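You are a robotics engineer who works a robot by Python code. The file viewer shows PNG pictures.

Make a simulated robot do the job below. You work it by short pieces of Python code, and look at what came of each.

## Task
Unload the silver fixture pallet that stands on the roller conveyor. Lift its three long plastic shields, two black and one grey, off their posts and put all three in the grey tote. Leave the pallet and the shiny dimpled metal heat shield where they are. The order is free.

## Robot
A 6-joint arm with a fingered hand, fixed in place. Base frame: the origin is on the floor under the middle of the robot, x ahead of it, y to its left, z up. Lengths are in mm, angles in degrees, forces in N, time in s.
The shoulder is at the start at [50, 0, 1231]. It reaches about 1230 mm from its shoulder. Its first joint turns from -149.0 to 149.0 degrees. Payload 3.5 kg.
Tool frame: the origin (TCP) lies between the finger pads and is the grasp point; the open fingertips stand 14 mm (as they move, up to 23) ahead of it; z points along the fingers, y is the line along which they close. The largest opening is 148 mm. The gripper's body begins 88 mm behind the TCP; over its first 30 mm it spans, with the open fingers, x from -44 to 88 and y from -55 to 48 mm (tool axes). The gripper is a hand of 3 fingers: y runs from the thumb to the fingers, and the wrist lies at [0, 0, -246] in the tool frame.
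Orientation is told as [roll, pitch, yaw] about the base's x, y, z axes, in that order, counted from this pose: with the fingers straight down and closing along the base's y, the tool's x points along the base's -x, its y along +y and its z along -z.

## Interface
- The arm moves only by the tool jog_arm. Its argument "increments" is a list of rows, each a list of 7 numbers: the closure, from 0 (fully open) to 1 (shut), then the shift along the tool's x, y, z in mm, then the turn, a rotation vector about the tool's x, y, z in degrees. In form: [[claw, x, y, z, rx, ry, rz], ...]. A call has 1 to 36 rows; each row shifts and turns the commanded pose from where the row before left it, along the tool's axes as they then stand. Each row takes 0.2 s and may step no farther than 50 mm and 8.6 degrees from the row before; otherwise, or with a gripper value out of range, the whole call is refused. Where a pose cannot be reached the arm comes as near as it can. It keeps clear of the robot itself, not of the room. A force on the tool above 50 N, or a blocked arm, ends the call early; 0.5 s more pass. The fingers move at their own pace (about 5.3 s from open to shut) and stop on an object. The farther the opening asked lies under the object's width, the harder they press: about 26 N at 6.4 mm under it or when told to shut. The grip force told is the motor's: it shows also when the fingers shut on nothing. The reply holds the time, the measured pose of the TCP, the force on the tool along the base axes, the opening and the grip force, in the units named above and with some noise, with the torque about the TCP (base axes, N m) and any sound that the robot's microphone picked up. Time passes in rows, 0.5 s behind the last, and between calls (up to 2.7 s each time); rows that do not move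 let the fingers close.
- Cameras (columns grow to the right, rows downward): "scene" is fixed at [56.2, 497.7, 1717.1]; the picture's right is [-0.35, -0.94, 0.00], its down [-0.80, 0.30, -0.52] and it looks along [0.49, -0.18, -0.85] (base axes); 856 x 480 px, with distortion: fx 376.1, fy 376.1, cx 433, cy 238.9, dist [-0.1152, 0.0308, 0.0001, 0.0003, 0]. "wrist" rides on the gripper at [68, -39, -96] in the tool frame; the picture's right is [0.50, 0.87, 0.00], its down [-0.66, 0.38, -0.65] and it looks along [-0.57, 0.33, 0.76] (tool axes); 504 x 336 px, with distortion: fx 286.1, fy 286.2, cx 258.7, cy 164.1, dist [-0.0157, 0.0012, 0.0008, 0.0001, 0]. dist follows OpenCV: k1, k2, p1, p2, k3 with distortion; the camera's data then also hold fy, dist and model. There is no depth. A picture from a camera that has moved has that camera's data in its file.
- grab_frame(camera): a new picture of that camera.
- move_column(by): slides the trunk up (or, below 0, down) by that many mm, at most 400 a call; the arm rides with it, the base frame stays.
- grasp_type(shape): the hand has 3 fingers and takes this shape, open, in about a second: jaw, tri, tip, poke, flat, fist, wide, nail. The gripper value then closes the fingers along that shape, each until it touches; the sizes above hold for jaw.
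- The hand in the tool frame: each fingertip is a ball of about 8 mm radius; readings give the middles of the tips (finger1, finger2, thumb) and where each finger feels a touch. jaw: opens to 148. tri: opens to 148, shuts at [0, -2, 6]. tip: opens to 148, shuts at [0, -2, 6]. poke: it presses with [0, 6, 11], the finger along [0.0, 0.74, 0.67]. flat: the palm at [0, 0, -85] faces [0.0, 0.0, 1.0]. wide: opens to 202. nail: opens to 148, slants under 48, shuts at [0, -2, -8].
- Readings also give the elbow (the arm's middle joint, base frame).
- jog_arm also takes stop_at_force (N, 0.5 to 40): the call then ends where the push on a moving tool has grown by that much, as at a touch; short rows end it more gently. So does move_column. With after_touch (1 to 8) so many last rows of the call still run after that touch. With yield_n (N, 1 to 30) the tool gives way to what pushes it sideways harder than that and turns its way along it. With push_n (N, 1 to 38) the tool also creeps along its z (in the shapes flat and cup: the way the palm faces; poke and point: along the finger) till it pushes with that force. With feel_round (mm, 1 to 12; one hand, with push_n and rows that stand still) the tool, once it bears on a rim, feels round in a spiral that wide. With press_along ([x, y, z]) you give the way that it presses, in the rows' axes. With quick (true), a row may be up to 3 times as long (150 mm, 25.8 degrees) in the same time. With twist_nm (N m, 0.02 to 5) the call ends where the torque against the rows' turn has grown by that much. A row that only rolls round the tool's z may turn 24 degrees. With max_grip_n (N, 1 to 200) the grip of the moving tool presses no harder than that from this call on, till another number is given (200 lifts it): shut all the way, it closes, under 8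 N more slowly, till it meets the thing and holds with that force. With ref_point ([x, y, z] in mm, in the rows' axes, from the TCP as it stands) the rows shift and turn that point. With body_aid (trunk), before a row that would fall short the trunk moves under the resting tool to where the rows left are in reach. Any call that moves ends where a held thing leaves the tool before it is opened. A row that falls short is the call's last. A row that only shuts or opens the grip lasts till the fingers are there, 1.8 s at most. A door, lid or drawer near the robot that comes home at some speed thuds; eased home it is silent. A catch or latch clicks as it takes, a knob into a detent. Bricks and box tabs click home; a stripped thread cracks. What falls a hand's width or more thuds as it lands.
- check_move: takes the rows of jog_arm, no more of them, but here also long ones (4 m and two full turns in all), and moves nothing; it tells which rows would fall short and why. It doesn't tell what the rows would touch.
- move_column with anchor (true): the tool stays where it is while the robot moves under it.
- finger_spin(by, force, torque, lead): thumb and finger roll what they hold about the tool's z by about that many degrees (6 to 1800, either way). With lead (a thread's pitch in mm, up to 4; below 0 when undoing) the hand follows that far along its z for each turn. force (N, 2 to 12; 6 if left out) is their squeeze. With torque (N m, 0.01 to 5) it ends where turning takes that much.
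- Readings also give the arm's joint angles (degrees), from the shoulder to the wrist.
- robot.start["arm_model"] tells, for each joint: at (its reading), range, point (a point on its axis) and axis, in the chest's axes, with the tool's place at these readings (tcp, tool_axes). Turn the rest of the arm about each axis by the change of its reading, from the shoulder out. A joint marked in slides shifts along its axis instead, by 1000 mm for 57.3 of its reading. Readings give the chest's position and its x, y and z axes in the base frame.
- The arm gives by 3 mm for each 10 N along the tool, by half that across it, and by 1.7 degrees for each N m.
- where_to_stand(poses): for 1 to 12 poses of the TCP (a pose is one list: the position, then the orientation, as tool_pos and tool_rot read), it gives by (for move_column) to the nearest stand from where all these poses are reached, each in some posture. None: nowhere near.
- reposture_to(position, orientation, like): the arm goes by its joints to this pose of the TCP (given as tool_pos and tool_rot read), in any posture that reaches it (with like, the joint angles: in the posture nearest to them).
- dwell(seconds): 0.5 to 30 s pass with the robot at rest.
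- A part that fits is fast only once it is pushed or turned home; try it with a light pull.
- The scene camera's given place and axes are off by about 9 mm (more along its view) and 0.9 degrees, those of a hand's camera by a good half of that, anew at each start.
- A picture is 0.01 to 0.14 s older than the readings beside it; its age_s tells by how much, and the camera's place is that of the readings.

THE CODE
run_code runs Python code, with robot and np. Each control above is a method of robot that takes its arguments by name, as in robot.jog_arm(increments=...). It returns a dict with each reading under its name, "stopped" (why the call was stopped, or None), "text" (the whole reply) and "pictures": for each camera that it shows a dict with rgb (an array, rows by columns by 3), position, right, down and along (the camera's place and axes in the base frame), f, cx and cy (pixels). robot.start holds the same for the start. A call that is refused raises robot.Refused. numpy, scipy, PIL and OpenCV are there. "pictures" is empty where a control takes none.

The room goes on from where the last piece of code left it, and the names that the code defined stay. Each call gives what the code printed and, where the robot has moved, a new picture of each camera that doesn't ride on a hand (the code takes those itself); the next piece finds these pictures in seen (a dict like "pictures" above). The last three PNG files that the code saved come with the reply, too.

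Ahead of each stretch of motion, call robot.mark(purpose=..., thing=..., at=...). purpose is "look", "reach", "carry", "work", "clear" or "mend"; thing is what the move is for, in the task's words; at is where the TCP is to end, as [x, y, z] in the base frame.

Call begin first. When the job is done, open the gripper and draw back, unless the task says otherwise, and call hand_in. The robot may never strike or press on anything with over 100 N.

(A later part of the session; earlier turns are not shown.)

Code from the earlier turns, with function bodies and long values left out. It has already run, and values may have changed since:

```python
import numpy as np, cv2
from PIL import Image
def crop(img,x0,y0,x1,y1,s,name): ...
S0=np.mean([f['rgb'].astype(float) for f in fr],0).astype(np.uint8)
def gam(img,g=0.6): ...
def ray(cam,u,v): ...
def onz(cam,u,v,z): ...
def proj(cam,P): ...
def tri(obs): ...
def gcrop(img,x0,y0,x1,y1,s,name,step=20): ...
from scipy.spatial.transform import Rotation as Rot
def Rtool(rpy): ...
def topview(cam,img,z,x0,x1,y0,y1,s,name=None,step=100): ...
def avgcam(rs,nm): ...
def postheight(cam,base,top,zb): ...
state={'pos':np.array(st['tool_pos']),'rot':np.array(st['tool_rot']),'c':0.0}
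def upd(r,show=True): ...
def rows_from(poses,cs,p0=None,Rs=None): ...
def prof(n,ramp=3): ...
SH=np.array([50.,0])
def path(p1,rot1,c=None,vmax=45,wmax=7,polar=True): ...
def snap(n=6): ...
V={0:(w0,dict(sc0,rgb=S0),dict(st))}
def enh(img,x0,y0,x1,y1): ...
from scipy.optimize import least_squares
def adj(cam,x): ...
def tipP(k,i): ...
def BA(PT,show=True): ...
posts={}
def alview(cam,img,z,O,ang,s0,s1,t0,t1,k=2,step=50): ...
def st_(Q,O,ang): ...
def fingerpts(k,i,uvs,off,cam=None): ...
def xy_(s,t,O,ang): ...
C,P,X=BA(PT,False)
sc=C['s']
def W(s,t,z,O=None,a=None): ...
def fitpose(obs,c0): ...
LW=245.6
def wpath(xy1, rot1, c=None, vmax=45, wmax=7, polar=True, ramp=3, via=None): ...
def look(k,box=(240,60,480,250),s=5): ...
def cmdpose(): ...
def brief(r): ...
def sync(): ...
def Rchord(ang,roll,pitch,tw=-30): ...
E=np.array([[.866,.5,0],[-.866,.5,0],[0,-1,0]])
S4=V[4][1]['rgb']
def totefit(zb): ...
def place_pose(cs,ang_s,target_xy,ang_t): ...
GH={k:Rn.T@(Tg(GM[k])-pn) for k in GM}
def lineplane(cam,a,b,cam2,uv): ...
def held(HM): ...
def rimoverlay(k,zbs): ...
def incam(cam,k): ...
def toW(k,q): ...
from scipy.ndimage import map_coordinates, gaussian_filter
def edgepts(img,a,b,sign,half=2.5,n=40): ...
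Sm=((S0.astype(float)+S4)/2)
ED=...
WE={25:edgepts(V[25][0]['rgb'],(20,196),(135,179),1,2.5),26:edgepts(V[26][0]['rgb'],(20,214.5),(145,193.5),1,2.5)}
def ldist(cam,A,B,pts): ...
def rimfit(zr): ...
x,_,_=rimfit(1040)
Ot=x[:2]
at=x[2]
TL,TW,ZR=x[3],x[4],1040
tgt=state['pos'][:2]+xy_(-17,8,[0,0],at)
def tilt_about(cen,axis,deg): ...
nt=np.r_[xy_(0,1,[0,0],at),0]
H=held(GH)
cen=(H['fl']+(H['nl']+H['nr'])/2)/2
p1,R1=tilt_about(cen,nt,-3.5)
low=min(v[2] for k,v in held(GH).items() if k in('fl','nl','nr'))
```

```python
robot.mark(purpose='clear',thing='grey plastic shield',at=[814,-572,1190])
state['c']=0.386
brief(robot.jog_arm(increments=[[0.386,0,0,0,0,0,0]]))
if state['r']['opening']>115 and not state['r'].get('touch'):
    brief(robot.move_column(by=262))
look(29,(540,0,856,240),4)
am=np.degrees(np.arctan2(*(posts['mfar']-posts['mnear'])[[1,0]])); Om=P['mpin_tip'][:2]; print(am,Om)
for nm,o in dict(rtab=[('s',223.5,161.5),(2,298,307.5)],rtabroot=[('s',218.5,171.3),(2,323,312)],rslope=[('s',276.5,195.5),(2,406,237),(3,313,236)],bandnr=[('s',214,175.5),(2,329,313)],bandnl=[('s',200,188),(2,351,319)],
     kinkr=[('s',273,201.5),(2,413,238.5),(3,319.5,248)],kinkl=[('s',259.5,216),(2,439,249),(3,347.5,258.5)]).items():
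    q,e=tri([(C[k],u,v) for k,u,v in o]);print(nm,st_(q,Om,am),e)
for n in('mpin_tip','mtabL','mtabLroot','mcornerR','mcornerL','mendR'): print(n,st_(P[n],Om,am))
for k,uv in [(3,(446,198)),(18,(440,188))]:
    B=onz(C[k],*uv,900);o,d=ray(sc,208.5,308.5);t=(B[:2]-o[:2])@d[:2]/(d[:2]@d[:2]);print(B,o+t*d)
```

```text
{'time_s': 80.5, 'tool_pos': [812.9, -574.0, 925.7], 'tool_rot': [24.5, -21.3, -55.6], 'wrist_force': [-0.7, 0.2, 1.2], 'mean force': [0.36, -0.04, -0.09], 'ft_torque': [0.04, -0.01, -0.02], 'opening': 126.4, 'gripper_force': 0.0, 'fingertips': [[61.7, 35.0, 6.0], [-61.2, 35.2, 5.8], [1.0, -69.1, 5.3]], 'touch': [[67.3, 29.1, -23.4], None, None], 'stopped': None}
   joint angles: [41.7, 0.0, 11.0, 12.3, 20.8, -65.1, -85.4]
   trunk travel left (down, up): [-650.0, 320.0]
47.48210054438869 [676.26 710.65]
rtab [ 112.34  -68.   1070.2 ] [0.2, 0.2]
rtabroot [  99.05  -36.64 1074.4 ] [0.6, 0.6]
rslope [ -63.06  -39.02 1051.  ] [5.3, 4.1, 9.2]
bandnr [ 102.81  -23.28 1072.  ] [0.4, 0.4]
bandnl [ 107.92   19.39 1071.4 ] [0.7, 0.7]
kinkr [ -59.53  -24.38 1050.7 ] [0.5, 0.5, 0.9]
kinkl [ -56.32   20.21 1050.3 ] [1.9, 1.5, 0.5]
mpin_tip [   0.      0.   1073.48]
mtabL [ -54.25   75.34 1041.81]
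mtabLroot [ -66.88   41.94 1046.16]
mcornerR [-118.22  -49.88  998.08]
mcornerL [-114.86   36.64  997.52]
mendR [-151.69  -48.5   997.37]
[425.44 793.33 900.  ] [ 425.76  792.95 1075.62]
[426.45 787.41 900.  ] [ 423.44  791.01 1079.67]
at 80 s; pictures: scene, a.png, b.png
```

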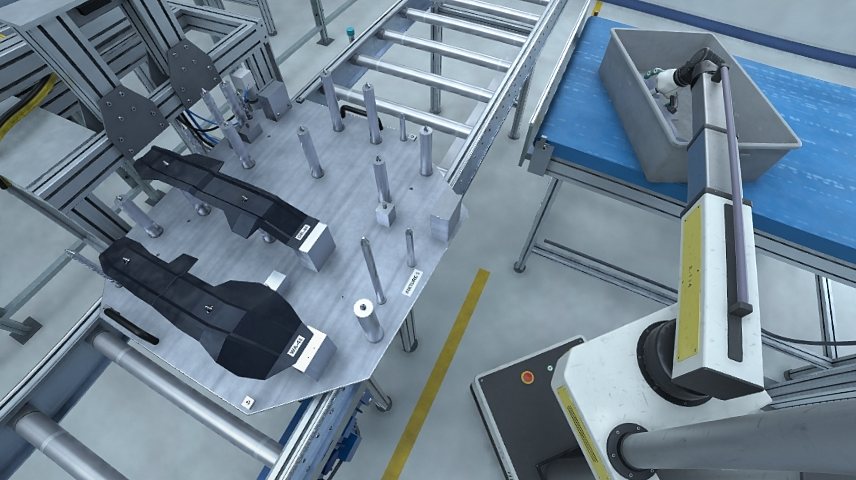

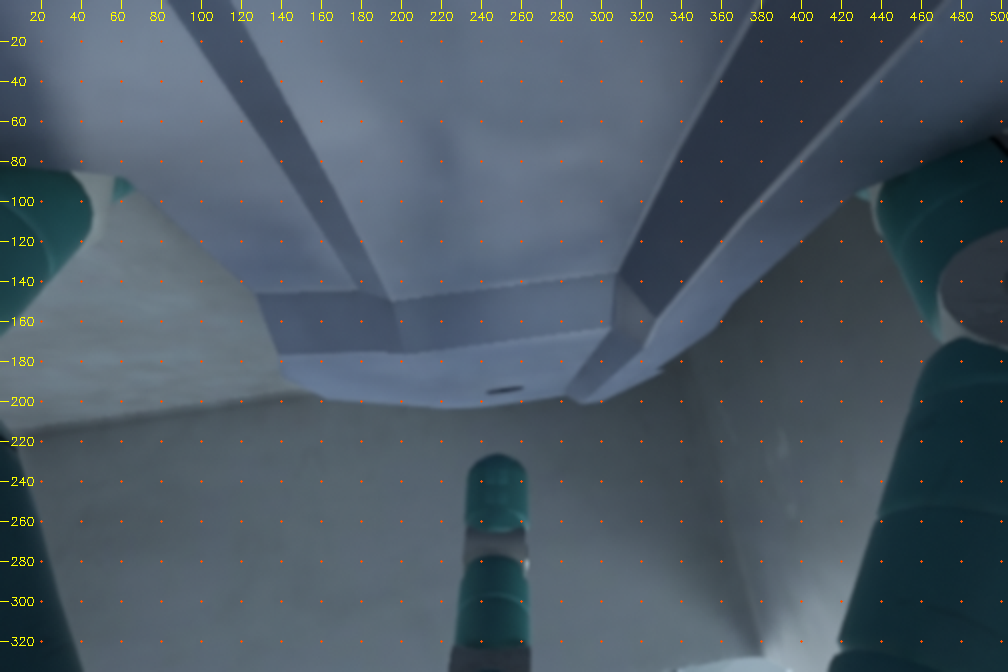

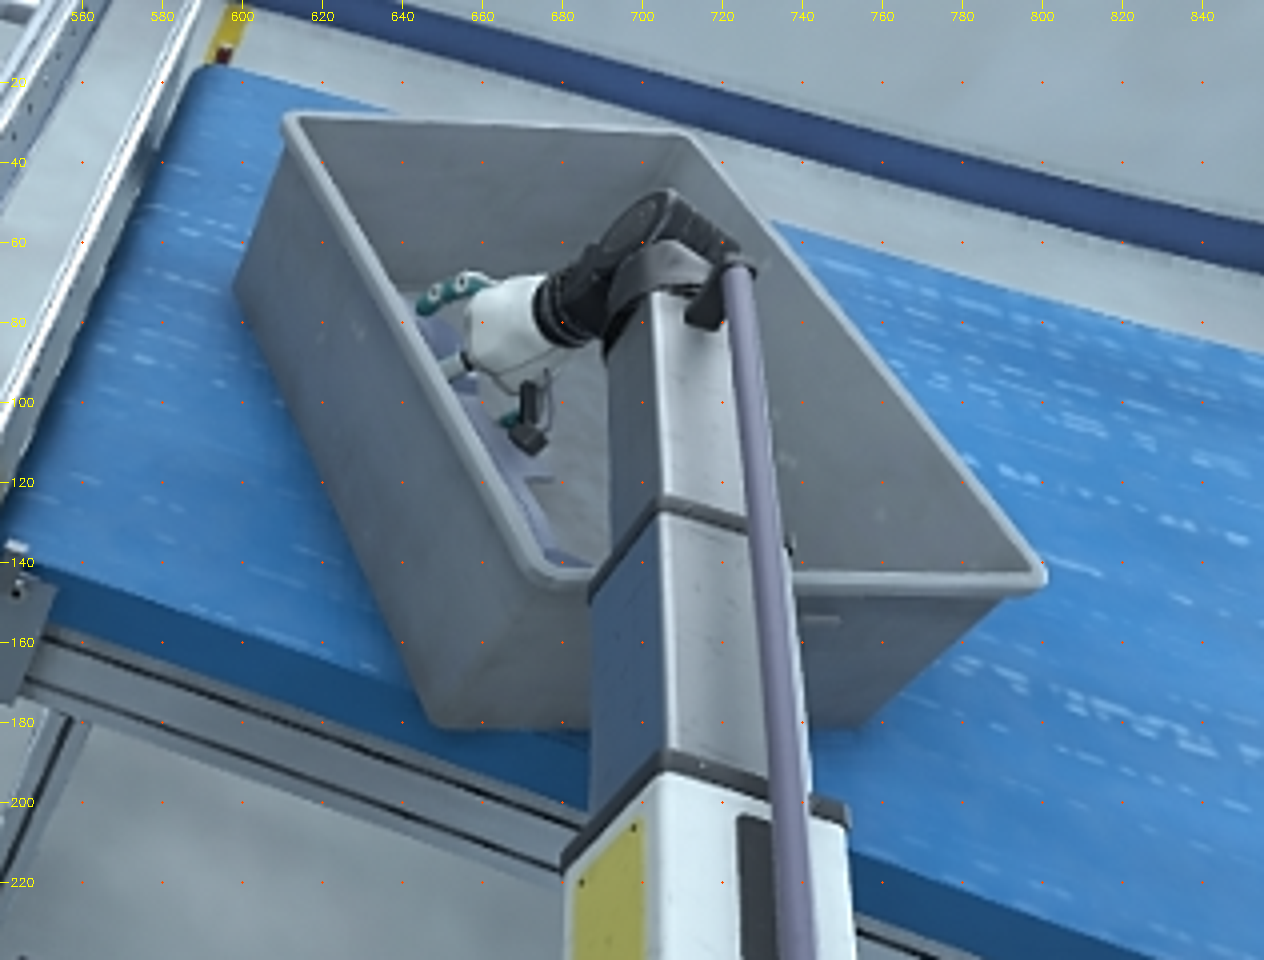

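```python
robot.mark(purpose='clear',thing='grey plastic shield',at=[813,-574,1205])
brief(robot.move_column(by=280))
look(30,(540,0,856,240),4)
Image.fromarray(np.vstack([alview(sc,gam(S0,.45),z,Om,am,-200,400,-110,110,2,25) for z in (1052,1066,1080)])).save('c.png')
```

```text
{'time_s': 84.0, 'tool_pos': [813.2, -572.5, 1206.7], 'tool_rot': [24.5, -21.3, -55.5], 'wrist_force': [0.7, 0.2, 0.0], 'mean force': None, 'ft_torque': [0.0, 0.01, 0.0], 'opening': 125.0, 'gripper_force': 0.0, 'fingertips': [[60.6, 35.0, 5.9], [-61.2, 35.2, 5.8], [1.0, -69.1, 5.3]], 'touch': None, 'stopped': None}
   joint angles: [41.7, 0.0, 11.0, 12.3, 20.9, -65.1, -85.5]
   trunk travel left (down, up): [-930.0, 40.0]
at 84 s; pictures: scene, a.png, b.png, c.png
```

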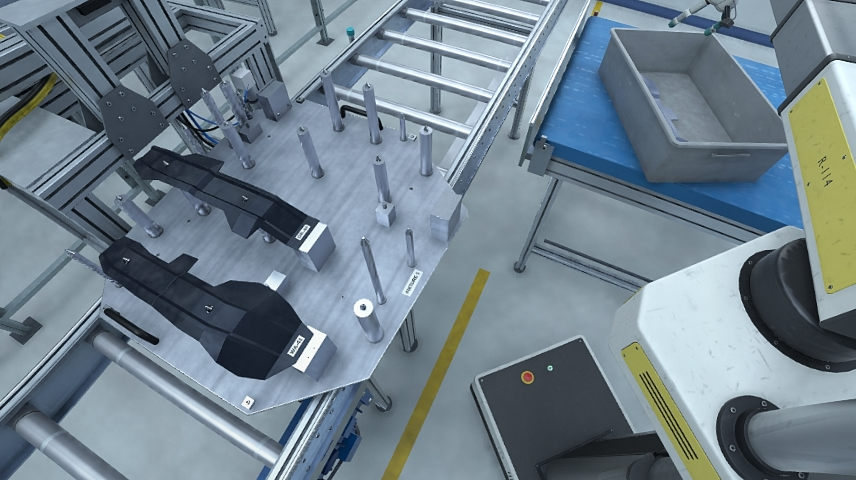

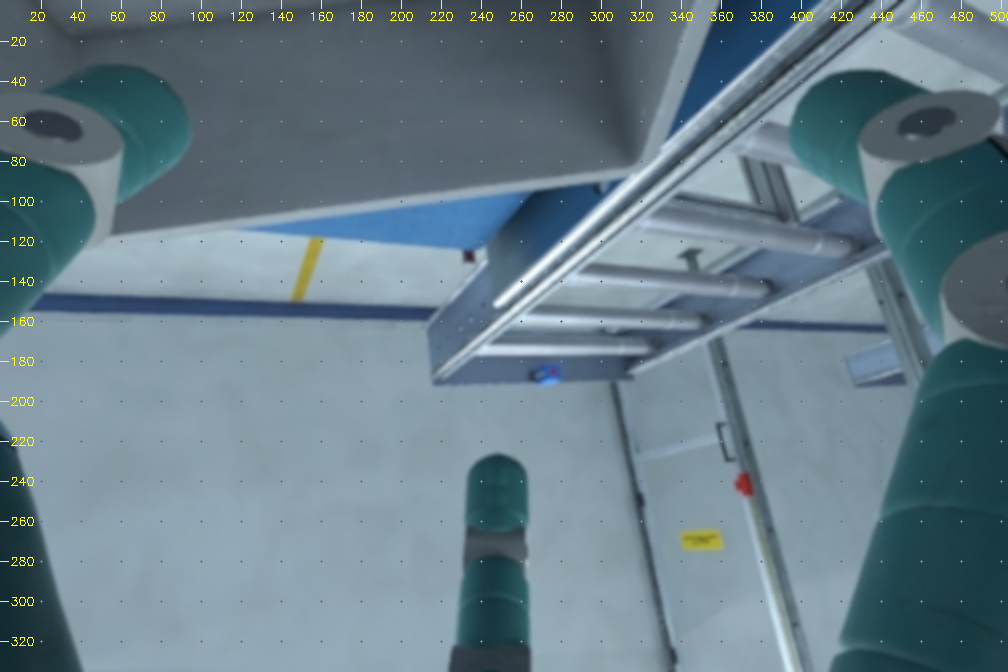

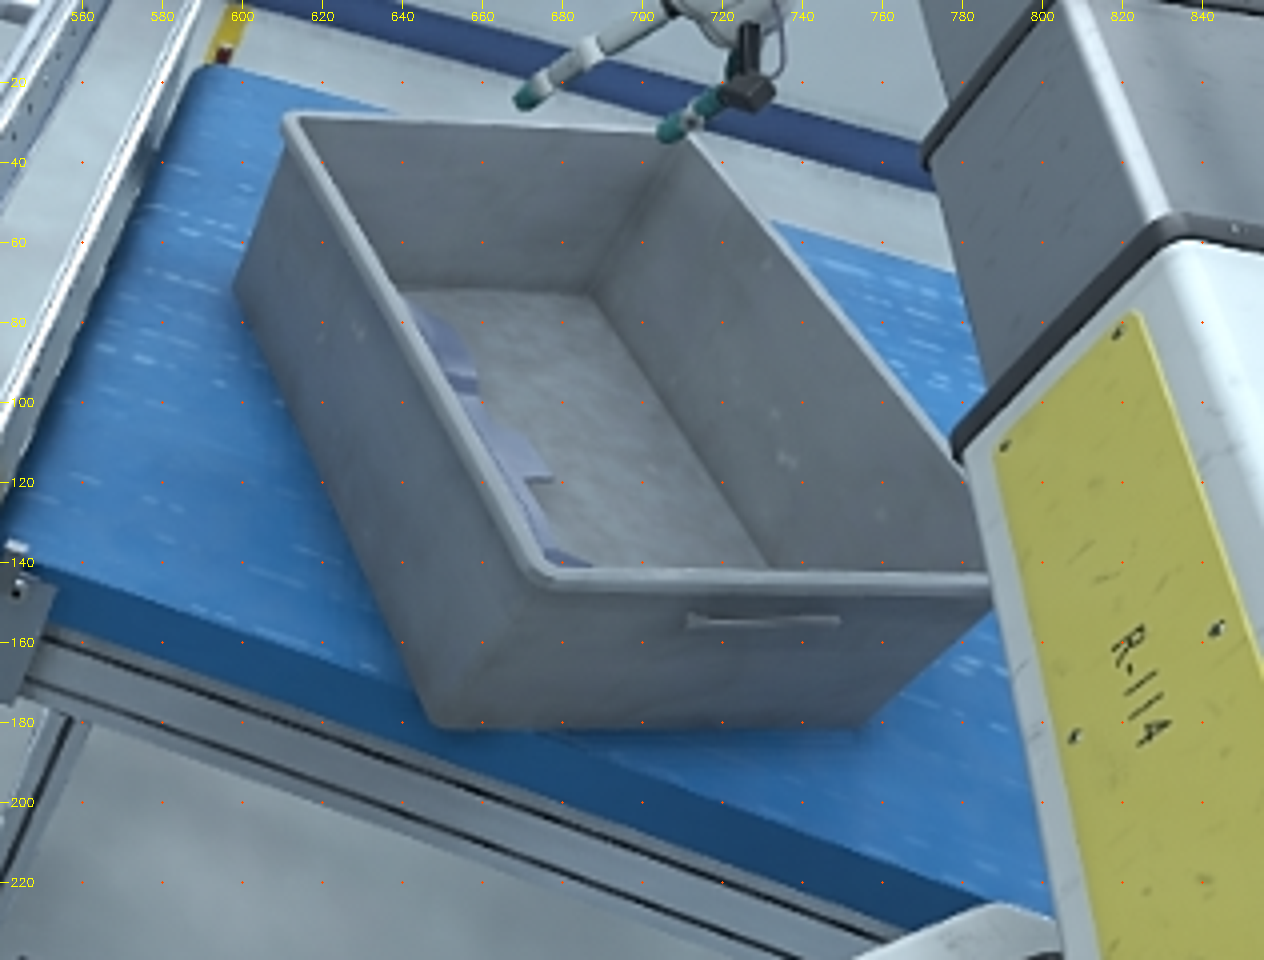

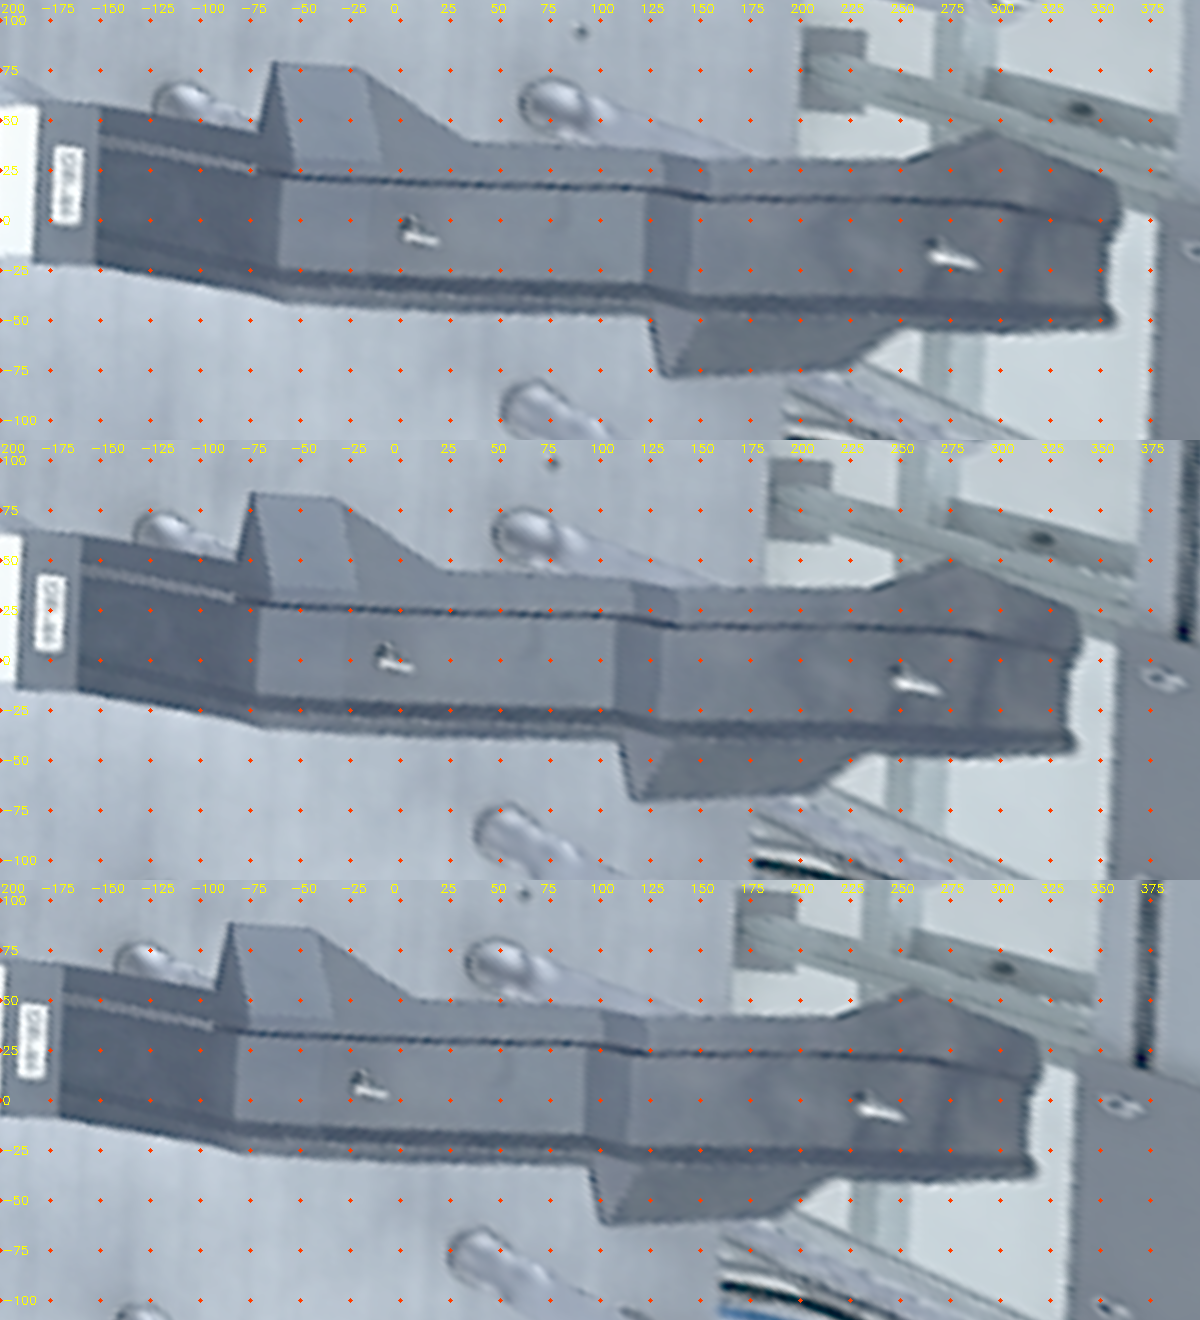

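```python
print('corner',tri([(sc,613.5,28.5),(C[30],320,81)]), W(TL/2,TW/2,ZR,Ot,at))
def swing(xy1,Rb,c=None,n=30,ramp=4,rmid=850):
    Ra=Rtool(state['rot']); w0_=state['pos']-LW*Ra[:,2]; w1=np.r_[np.array(xy1,float)[:2]-LW*Rb[:2,2],w0_[2]]
    a0=np.arctan2(*(w0_[:2]-SH)[::-1]);a1=np.arctan2(*(w1[:2]-SH)[::-1]);r0=np.linalg.norm(w0_[:2]-SH);r1=np.linalg.norm(w1[:2]-SH)
    Z=lambda a:Rot.from_rotvec([0,0,a]).as_matrix()
    La=Z(-a0)@Ra;Lb=Z(-a1)@Rb; rv=Rot.from_matrix(Lb@La.T).as_rotvec()
    c0=state['c']; c=c0 if c is None else c; s=prof(n,ramp); co=np.polyfit([0,.5,1],[r0,rmid,r1],2);poses=[]
    for t in s:
        a=a0+(a1-a0)*t;r=np.polyval(co,t);Q=Z(a)@Rot.from_rotvec(rv*t).as_matrix()@La
        poses.append((np.array([SH[0]+r*np.cos(a),r*np.sin(a),w0_[2]])+LW*Q[:,2],Q))
    rows=rows_from(poses,c0+(c-c0)*s);A=np.array(rows);state['plan']=poses
    print('r',r0,r1,'step',np.linalg.norm(A[:,1:4],axis=1).max(),np.linalg.norm(A[:,4:],axis=1).max());return rows
Rm=Rchord(am,-4,10,0); Tm=W(82,17,1067,Om,am)-Rm@[0,0,-14]; print(Tm)
sync(); rows=swing(Tm,Rm,ramp=3,rmid=830); print(robot.check_move(increments=rows)['text'])
for q,Q in state['plan'][18:]: print([(q+Q@(e*70+[0,0,6])).round().tolist() for e in E])
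```

```text
corner (array([1037.2, -534.7, 1048.1]), [2.4, 2.4]) [1053.7  -548.31 1040.  ]
[ 721.5   783.72 1053.25]
r 847.8544939216486 990.1646874037795 step 57.707153161458244 3.7164222042173845
every row is in reach
fingertips at the last pose, as now bent (base frame): [[657.0, 763.0, 1154.0], [737.0, 853.0, 1175.0], [774.0, 737.0, 1171.0]]
[[857.0, 325.0, 1159.0], [972.0, 350.0, 1190.0], [940.0, 236.0, 1165.0]]
[[845.0, 371.0, 1158.0], [958.0, 404.0, 1188.0], [932.0, 287.0, 1165.0]]
[[830.0, 417.0, 1157.0], [941.0, 457.0, 1186.0], [923.0, 339.0, 1166.0]]
[[814.0, 463.0, 1157.0], [922.0, 511.0, 1184.0], [911.0, 392.0, 1166.0]]
[[796.0, 510.0, 1156.0], [901.0, 564.0, 1183.0], [898.0, 444.0, 1167.0]]
[[776.0, 556.0, 1155.0], [877.0, 617.0, 1181.0], [881.0, 497.0, 1167.0]]
[[754.0, 602.0, 1155.0], [851.0, 670.0, 1179.0], [862.0, 550.0, 1168.0]]
[[729.0, 648.0, 1154.0], [822.0, 723.0, 1178.0], [841.0, 604.0, 1169.0]]
[[702.0, 695.0, 1154.0], [790.0, 775.0, 1177.0], [816.0, 657.0, 1170.0]]
[[680.0, 729.0, 1154.0], [764.0, 814.0, 1176.0], [796.0, 697.0, 1171.0]]
[[665.0, 752.0, 1154.0], [746.0, 840.0, 1175.0], [781.0, 724.0, 1171.0]]
[[657.0, 763.0, 1154.0], [737.0, 852.0, 1175.0], [774.0, 737.0, 1171.0]]
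at 84 s; pictures: scene
```

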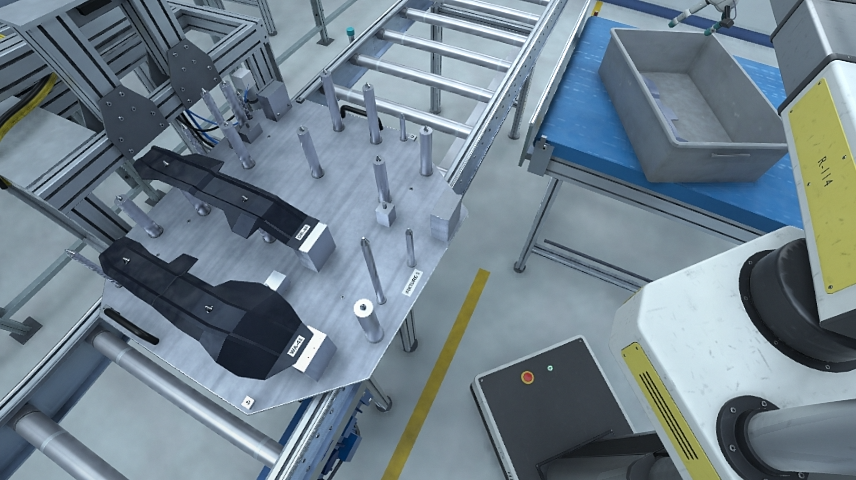

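```python
robot.mark(purpose='reach',thing='narrow black plastic shield',at=[float(v) for v in Tm])
brief(robot.jog_arm(increments=rows,quick=True))
look(31,(100,60,380,290),5)
gcrop(gam(V[31][0]['rgb'],.6),0,0,504,336,3,'a.png',20)
Image.fromarray(np.vstack([alview(C[31],gam(V[31][0]['rgb'],.5),z,Om,am,-50,450,-110,110,2,25) for z in (1062,1076)])).save('c.png')
print([st_(tipP(31,i),Om,am).round(1).tolist() for i in range(3)], st_(state['pos'],Om,am))
```

```text
{'time_s': 86.4, 'tool_pos': [935.8, -177.7, 1190.5], 'tool_rot': [15.4, -18.7, -24.6], 'wrist_force': [0.1, 0.1, 0.3], 'mean force': None, 'ft_torque': [0.02, -0.01, -0.02], 'opening': 125.0, 'gripper_force': 0.1, 'fingertips': [[60.6, 35.0, 5.9], [-61.2, 35.2, 5.8], [1.0, -69.1, 5.3]], 'touch': None, 'stopped': None}
   joint angles: [14.6, 0.0, 10.2, 11.3, 12.8, -69.5, -84.9]
   out of reach, approached as far as the arm can: row 10 (row 10: the arm can't take that pose from this posture; short by 31.0 mm and 2.0 degrees)
   trunk travel left (down, up): [-930.0, 40.0]
[[-463.8, -725.1, 1174.5], [-428.2, -834.8, 1213.7], [-539.4, -818.0, 1168.0]] [-479.37 -791.67 1190.5 ]
at 86 s; pictures: scene, b.png, a.png, c.png
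```

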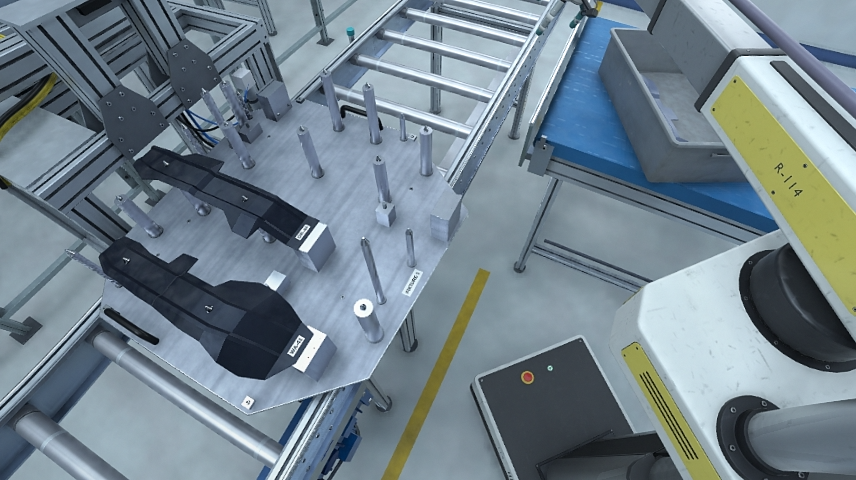

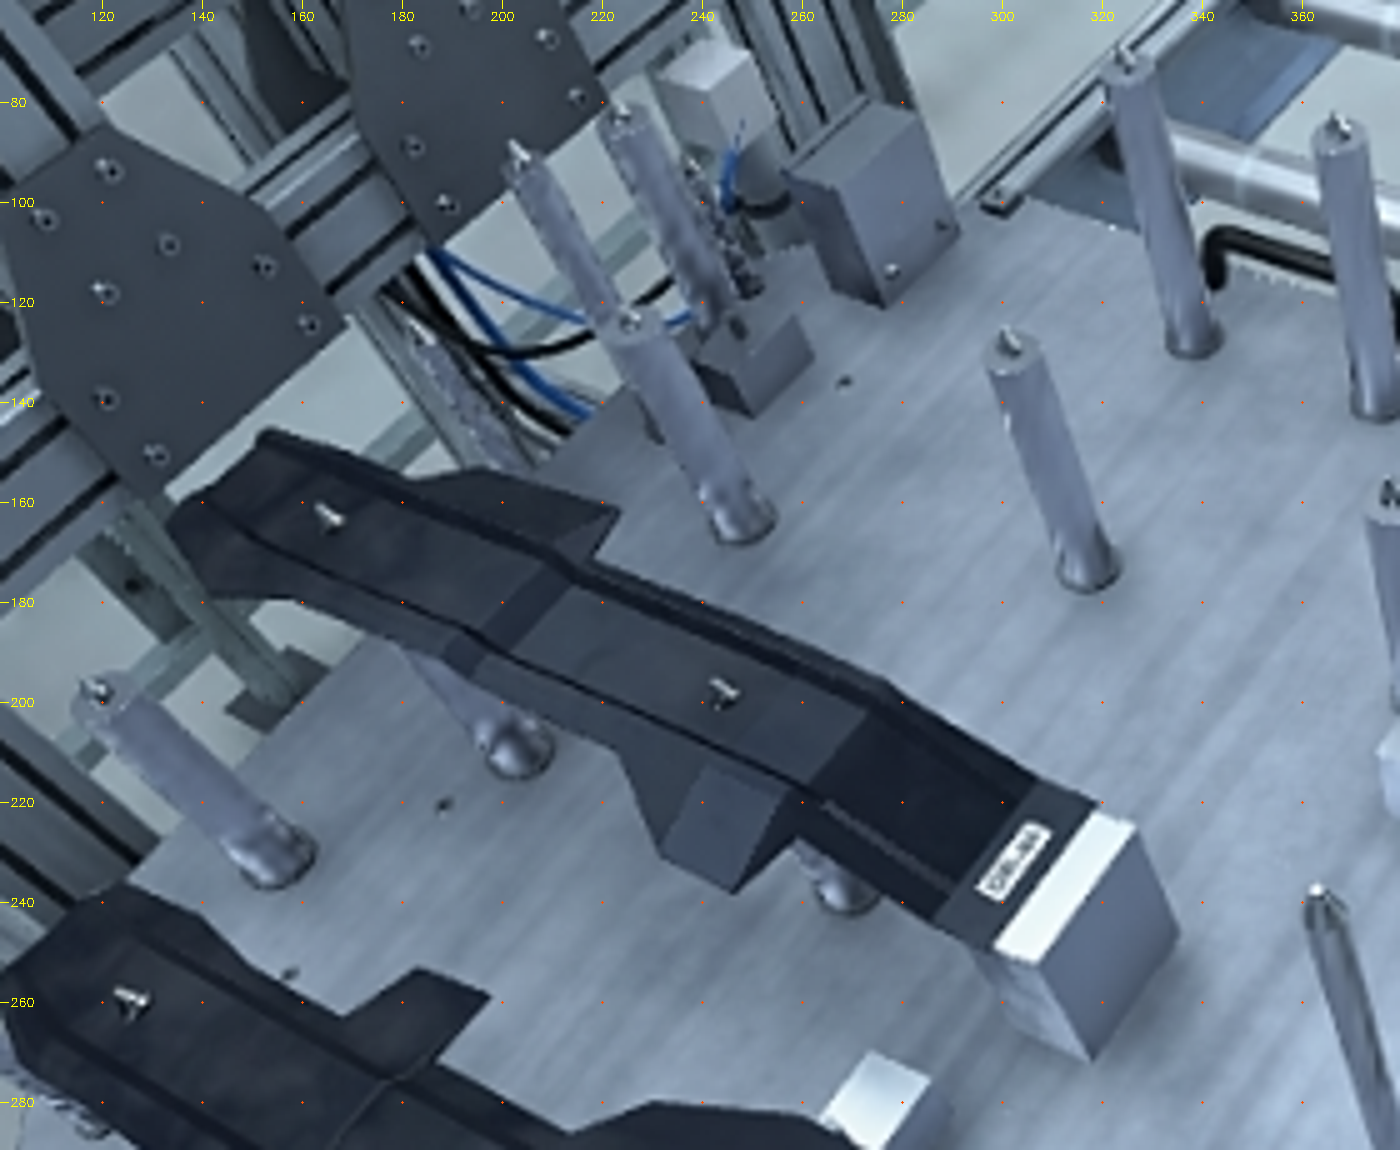

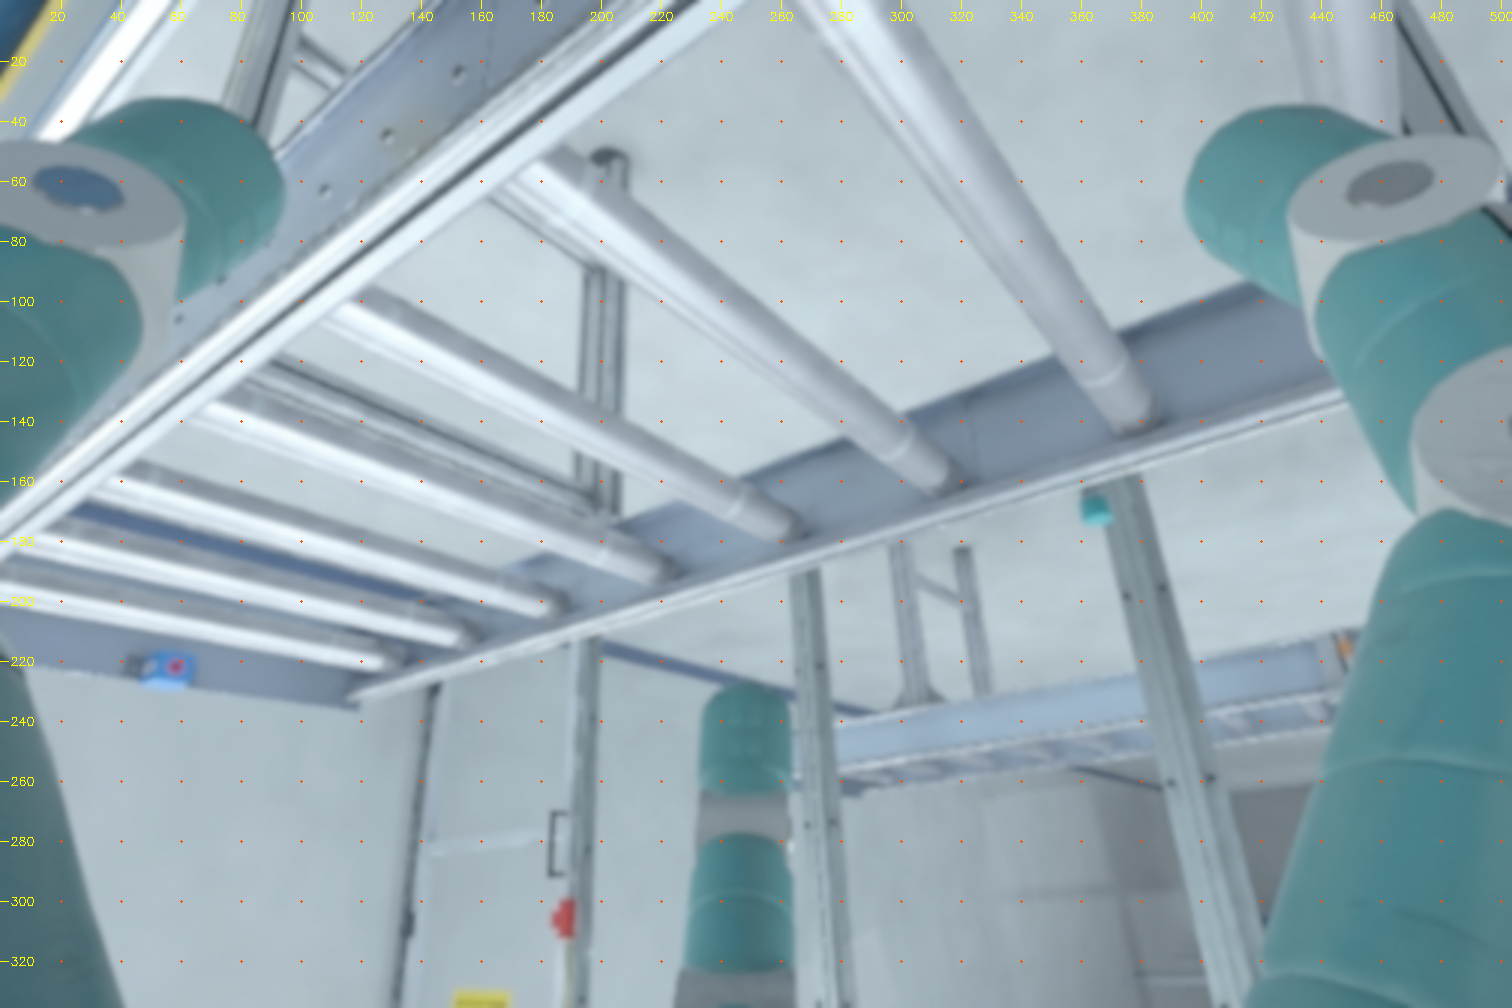

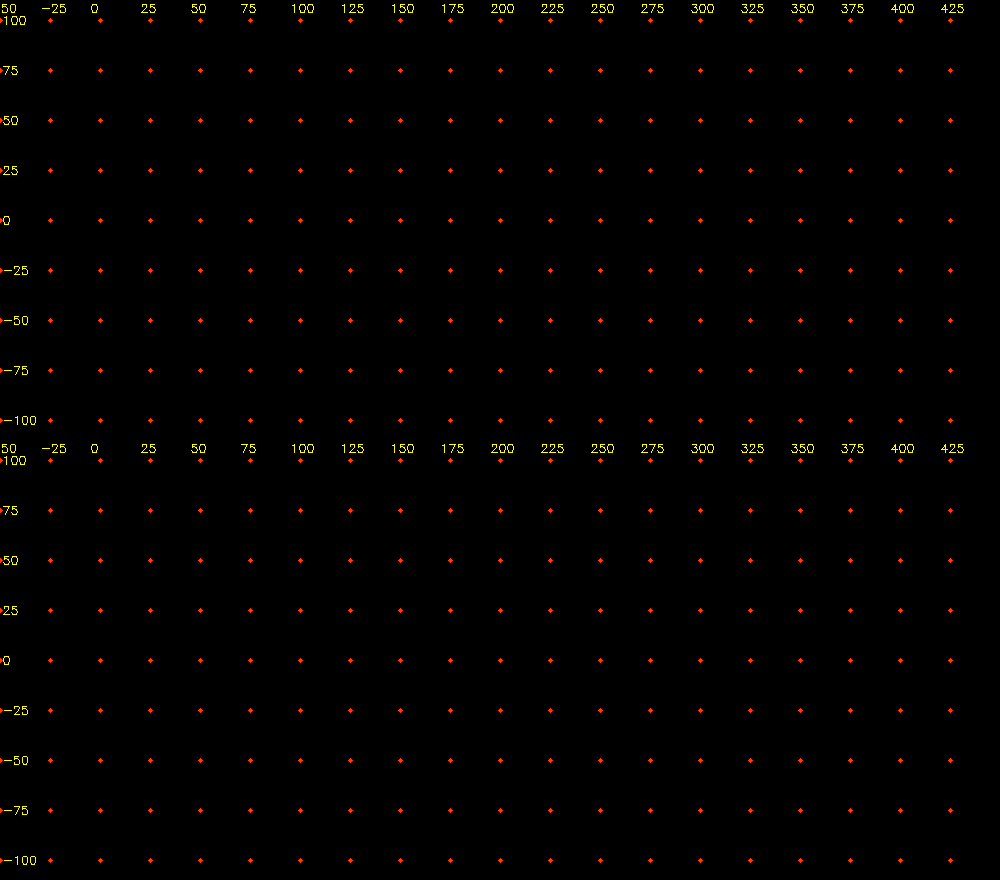

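```python
sync()
for n in (20,22,23,24,25,26,27,28,30,33,36):
    rows=swing(Tm,Rm,n=n,ramp=3,rmid=880); print(n,robot.check_move(increments=rows)['text'].split('\n')[0][:130])
```

```text
r 816.8535973279265 990.1646874037795 step 64.27010988787868 4.174102178912251
20 would fall short: row 6, 7, 8, 9, 10, 11, 12, 13, 14, 15, 16, 17, 18, 19, 20 (row 6: the arm can't take that pose from this postur
r 816.8535973279265 990.1646874037795 step 57.68640776647476 3.7347468455037216
22 would fall short: row 8, 9, 10, 11, 12, 13, 14, 15, 16, 17, 18, 19, 20, 21, 22 (row 8: the arm can't take that pose from this post
r 816.8535973279265 990.1646874037795 step 54.875409037199894 3.5480260709301445
23 would fall short: row 12, 13, 14, 15, 16, 17, 18, 19, 20, 21, 22, 23 (row 12: the arm can't take that pose from this posture; shor
r 816.8535973279265 990.1646874037795 step 52.32686059759366 3.379178746382026
24 would fall short: row 12, 13, 14, 15, 16, 17, 18, 19, 20, 21, 22, 23, 24 (row 12: the arm can't take that pose from this posture; 
r 816.8535973279265 990.1646874037795 step 50.00409877200068 3.2256548172425394
25 would fall short: row 12, 14, 16, 19, 21, 23, 25 (row 12: the arm can't take that pose from this posture; short by 45.0 mm and 3.0
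r 816.8535973279265 990.1646874037795 step 47.87826309506225 3.085392195491523
26 would fall short: row 12, 14, 16, 19, 21, 24 (row 12: the arm can't take that pose from this posture; short by 43.0 mm and 3.0 deg
r 816.8535973279265 990.1646874037795 step 45.92661787025036 2.9567796671378814
27 would fall short: row 11, 14, 16, 21, 23, 25 (row 11: the arm can't take that pose from this posture; short by 31.0 mm and 2.0 deg
r 816.8535973279265 990.1646874037795 step 44.12736205575855 2.838485159376388
28 would fall short: row 12, 14, 18, 21, 23, 25 (row 12: the arm can't take that pose from this posture; short by 39.0 mm and 3.0 deg
r 816.8535973279265 990.1646874037795 step 40.921460005723155 2.6283915233465507
30 would fall short: row 11, 16, 21, 25 (row 11: the arm can't take that pose from this posture; short by 13.0 mm and 1.0 degrees; no
r 816.8535973279265 990.1646874037795 step 36.90121000726128 2.3655265798548957
33 would fall short: row 10, 16, 23, 26, 30 (row 10: the arm can't take that pose from this posture; short by 11.0 mm and 1.0 degrees
r 816.8535973279265 990.1646874037795 step 33.599797826772715 2.150536909704179
36 would fall short: row 12, 16, 25 (row 12: the arm can't take that pose from this posture; short by 20.0 mm and 1.0 degrees; no cle
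at 86 s; pictures: scene
```

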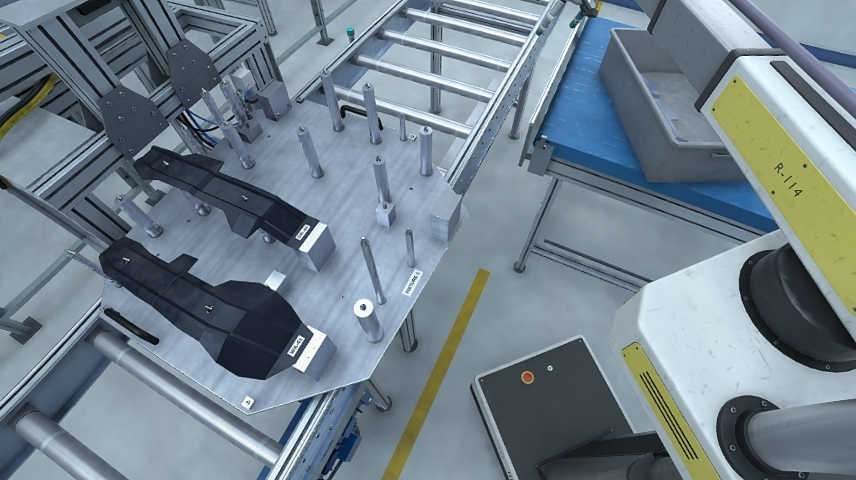

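```python
Zr=lambda a:Rot.from_rotvec([0,0,a]).as_matrix()
def gen(da,r1,tilt,n,dz=0,ramp=3,rp=1,Rb=None):
    Ra=Rtool(state['rot']); w0_=state['pos']-LW*Ra[:,2]; a0=np.arctan2(*(w0_[:2]-SH)[::-1]);r0=np.linalg.norm(w0_[:2]-SH);a1=a0+np.radians(da); r1=r0 if r1 is None else r1
    La=Zr(-a0)@Ra;rv=Rot.from_matrix(Zr(-np.radians(48.5))@Rm@La.T).as_rotvec()*tilt;poses=[]
    for t in prof(n,ramp):
        a=a0+(a1-a0)*t;r=r0+(r1-r0)*t**rp;Q=Zr(a)@Rot.from_rotvec(rv*t).as_matrix()@La
        poses.append((np.array([SH[0]+r*np.cos(a),r*np.sin(a),w0_[2]+dz])+LW*Q[:,2],Q))
    return rows_from(poses,[state['c']]*n)
print((state['pos']-LW*Rtool(state['rot'])[:,2]),state['r']['chest position'])
for args in [(63,None,0,28),(63,None,0,18),(63,990,0,28),(63,None,1,28),(0,990,1,28),(63,990,1,28),(63,990,1,28,1),(63,990,1,28,-1),(63,990,1,28,2),(63,990,1,28,-2),(63,990,1,28,3),(63,900,0,28),(63,700,0,28)]:
    print(args,robot.check_move(increments=gen(*args))['text'].split('\n')[0][:150])
```

```text
[ 840.02 -207.67 1416.95] [0.2, -1.3, 1414.2]
(63, None, 0, 28) would fall short: row 13 (row 13: the arm can't take that pose from this posture; short by 10.0 mm and 1.0 degrees; another posture of the arm reaches
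(63, None, 0, 18) would fall short: row 8, 9, 10, 11, 12, 13, 14, 15, 16, 17, 18 (row 8: the arm can't take that pose from this posture; short by 55.0 mm and 3.0 degree
(63, 990, 0, 28) would fall short: row 12, 16 (row 12: the arm can't take that pose from this posture; short by 11.0 mm and 1.0 degrees; no clear posture reaches the l
(63, None, 1, 28) would fall short: row 12, 15, 21, 25 (row 12: the arm can't take that pose from this posture; short by 36.0 mm and 3.0 degrees; no clear posture reach
(0, 990, 1, 28) would fall short: row 10 (row 10: the arm can't take that pose from this posture; short by 6.0 mm and 1.0 degrees; no clear posture reaches the last p
(63, 990, 1, 28) would fall short: row 12, 14, 18, 21, 24, 25 (row 12: the arm can't take that pose from this posture; short by 39.0 mm and 3.0 degrees; no clear postu
(63, 990, 1, 28, 1) would fall short: row 2, 12, 16, 21, 24, 26 (row 2: the arm can't take that pose from this posture; short by 9.0 mm and 1.0 degrees; no clear posture 
(63, 990, 1, 28, -1) would fall short: row 13, 25 (row 13: the arm can't take that pose from this posture; short by 10.0 mm and 1.0 degrees; no clear posture reaches the l
(63, 990, 1, 28, 2) would fall short: row 1, 12, 16, 23, 25 (row 1: the arm can't take that pose from this posture; short by 5.0 mm and 0.0 degrees; no clear posture reac
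(63, 990, 1, 28, -2) would fall short: row 14 (row 14: the arm can't take that pose from this posture; short by 10.0 mm and 1.0 degrees; no clear posture reaches the last 
(63, 990, 1, 28, 3) would fall short: row 1, 12, 16, 21, 24, 25 (row 1: the arm can't take that pose from this posture; short by 7.0 mm and 0.0 degrees; no clear posture 
(63, 900, 0, 28) would fall short: row 12 (row 12: the arm can't take that pose from this posture; short by 21.0 mm and 1.0 degrees; no clear posture reaches the last 
(63, 700, 0, 28) would fall short: row 12 (row 12: the arm can't take that pose from this posture; short by 19.0 mm and 1.0 degrees; no clear posture reaches the last
at 86 s; pictures: scene
```

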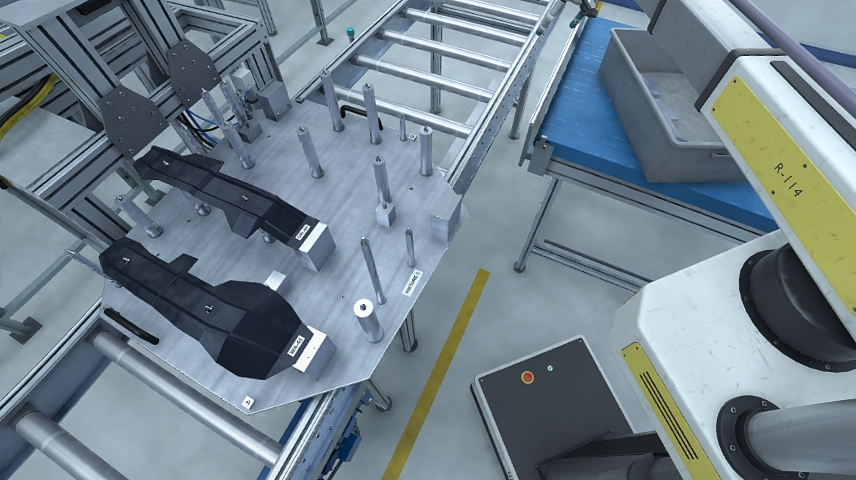

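```python
for n in (26,28,32):
  for dz in (-1.5,-2,-2.5,-3,-3.5,-4,-5):
    t=robot.check_move(increments=gen(63,990,1,n,dz))['text'].split('\n'); print(n,dz,t[0][:48],t[-1][-75:])
```

```text
26 -1.5 would fall short: row 14, 21, 25 (row 14: the ar ): [[685.0, 739.0, 1155.0], [766.0, 828.0, 1177.0], [802.0, 712.0, 1173.0]]
26 -2 would fall short: row 14 (row 14: the arm can't  ): [[685.0, 739.0, 1155.0], [766.0, 828.0, 1176.0], [802.0, 712.0, 1173.0]]
26 -2.5 would fall short: row 16 (row 16: the arm can't  ): [[685.0, 739.0, 1154.0], [766.0, 828.0, 1176.0], [802.0, 712.0, 1172.0]]
26 -3 would fall short: row 16 (row 16: the arm can't  ): [[685.0, 739.0, 1154.0], [766.0, 828.0, 1175.0], [802.0, 712.0, 1172.0]]
26 -3.5 every row is in reach ): [[685.0, 739.0, 1153.0], [766.0, 828.0, 1175.0], [802.0, 712.0, 1171.0]]
26 -4 would fall short: row 1, 13, 16, 21 (row 1: the  ): [[685.0, 739.0, 1153.0], [766.0, 828.0, 1174.0], [802.0, 712.0, 1171.0]]
26 -5 would fall short: row 1, 13, 16, 21, 23, 25 (row ): [[685.0, 739.0, 1152.0], [766.0, 828.0, 1173.0], [802.0, 712.0, 1170.0]]
28 -1.5 would fall short: row 14, 24 (row 14: the arm ca ): [[685.0, 739.0, 1156.0], [766.0, 828.0, 1177.0], [803.0, 712.0, 1174.0]]
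28 -2 would fall short: row 14 (row 14: the arm can't  ): [[685.0, 739.0, 1155.0], [766.0, 828.0, 1176.0], [803.0, 712.0, 1173.0]]
28 -2.5 would fall short: row 16, 25 (row 16: the arm ca ): [[685.0, 739.0, 1155.0], [766.0, 828.0, 1176.0], [803.0, 712.0, 1173.0]]
28 -3 would fall short: row 16 (row 16: the arm can't  ): [[685.0, 739.0, 1154.0], [766.0, 828.0, 1175.0], [803.0, 712.0, 1172.0]]
28 -3.5 every row is in reach ): [[685.0, 739.0, 1154.0], [766.0, 828.0, 1175.0], [803.0, 712.0, 1172.0]]
28 -4 would fall short: row 1, 13, 16, 24 (row 1: the  ): [[685.0, 739.0, 1153.0], [766.0, 828.0, 1174.0], [803.0, 712.0, 1171.0]]
28 -5 would fall short: row 1, 13, 16, 21, 25 (row 1:  ): [[685.0, 739.0, 1152.0], [766.0, 828.0, 1173.0], [803.0, 712.0, 1170.0]]
32 -1.5 would fall short: row 14, 25 (row 14: the arm ca ): [[685.0, 739.0, 1156.0], [765.0, 828.0, 1177.0], [802.0, 712.0, 1173.0]]
32 -2 would fall short: row 16, 26 (row 16: the arm ca ): [[685.0, 739.0, 1155.0], [765.0, 828.0, 1176.0], [802.0, 712.0, 1173.0]]
32 -2.5 would fall short: row 16 (row 16: the arm can't  ): [[685.0, 739.0, 1155.0], [765.0, 828.0, 1176.0], [802.0, 712.0, 1172.0]]
32 -3 every row is in reach ): [[685.0, 739.0, 1154.0], [765.0, 828.0, 1175.0], [802.0, 712.0, 1172.0]]
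32 -3.5 every row is in reach ): [[685.0, 739.0, 1153.0], [765.0, 828.0, 1175.0], [802.0, 712.0, 1171.0]]
32 -4 would fall short: row 1, 13, 24 (row 1: the arm  ): [[685.0, 739.0, 1153.0], [765.0, 828.0, 1174.0], [802.0, 712.0, 1171.0]]
32 -5 would fall short: row 1, 13, 21 (row 1: the arm  ): [[685.0, 739.0, 1152.0], [765.0, 828.0, 1173.0], [802.0, 712.0, 1170.0]]
at 86 s; pictures: scene
```

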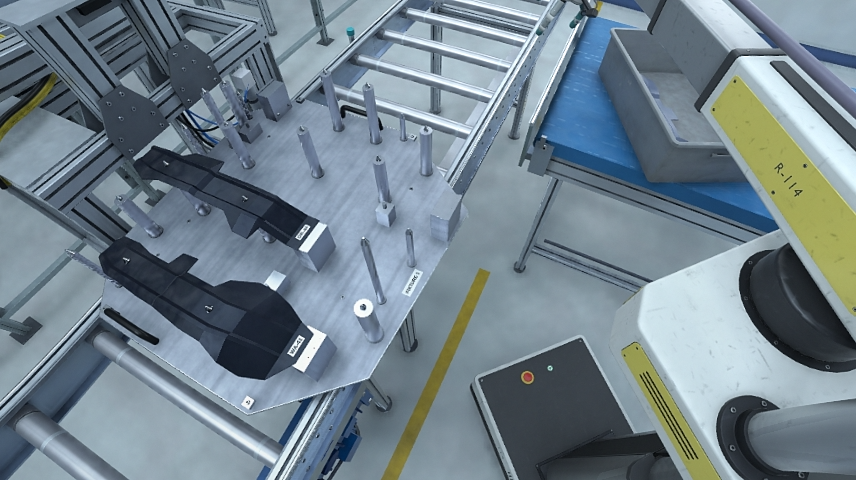

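```python
import time
from scipy.ndimage import distance_transform_edt
def tune(rows):
    poses=state['plan'];cs=[r[0] for r in rows]; Q=np.array([q for q,_ in poses]); s=np.r_[0,np.cumsum(np.linalg.norm(np.diff(Q,axis=0),axis=1))]; s/=max(s[-1],1e-6)
    zc=485-state['r']['trunk travel left (down, up)'][0]; base=zc-(state['pos']-LW*Rtool(state['rot'])[:,2])[2]-0.5
    mk=lambda a,b: rows_from([(q+[0,0,a+b*t],R) for (q,R),t in zip(poses,s)],cs)
    A=base+np.arange(-2,2.1,.5);B=np.arange(-2.5,2.6,.5)
    ok=np.array([[robot.check_move(increments=mk(a,b))['text'].startswith('every') for b in B] for a in A])
    D=distance_transform_edt(np.pad(ok,1))[1:-1,1:-1]; D=D+gaussian_filter(ok*1.0,1.5,mode='constant')*ok; i,j=np.unravel_index(D.argmax(),D.shape)
    print('\n'.join(''.join('#' if o else '.' for o in row) for row in ok),A[i],B[j]); assert ok[i,j]
    return mk(A[i],B[j])
t0=time.time(); rows=tune(swing(Tm,Rm,n=27,ramp=3,rmid=885)); print(time.time()-t0)
brief(robot.jog_arm(increments=rows))
look(31,(100,60,380,290),5)
gcrop(gam(V[31][0]['rgb'],.6),0,0,504,336,3,'a.png',20)
Image.fromarray(np.vstack([alview(C[31],gam(V[31][0]['rgb'],.5),z,Om,am,-50,450,-110,110,2,25) for z in (1062,1076)])).save('c.png')
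print([st_(tipP(31,i),Om,am).round(1).tolist() for i in range(3)], st_(state['pos'],Om,am))
```

```text
r 816.8535973279265 990.1646874037795 step 45.861970411224156 2.9567796671378814
...........
...........
#######....
######.....
####.......
###........
...........
...........
........... -2.9453993028432706 -1.5
47.97793793678284
{'time_s': 91.1, 'tool_pos': [845.3, 592.6, 1173.9], 'tool_rot': [-0.1, -11.9, 33.4], 'wrist_force': [-0.2, -1.2, 0.4], 'mean force': None, 'ft_torque': [0.0, 0.03, 0.03], 'opening': 125.0, 'gripper_force': 0.1, 'fingertips': [[60.6, 35.0, 5.9], [-61.2, 35.2, 5.8], [1.0, -69.1, 5.3]], 'touch': None, 'stopped': None}
   joint angles: [-37.0, 0.0, 13.9, 14.8, -0.9, -78.1, -86.3]
   out of reach, approached as far as the arm can: row 21 (row 21: the arm is stretched; short by 23.0 mm and 1.0 degrees)
   trunk travel left (down, up): [-930.0, 40.0]
[[-20.6, -156.3, 1155.6], [95.0, -185.1, 1180.8], [10.5, -271.4, 1168.6]] [  27.23 -204.38 1173.9 ]
at 91 s; pictures: scene, b.png, a.png, c.png
```

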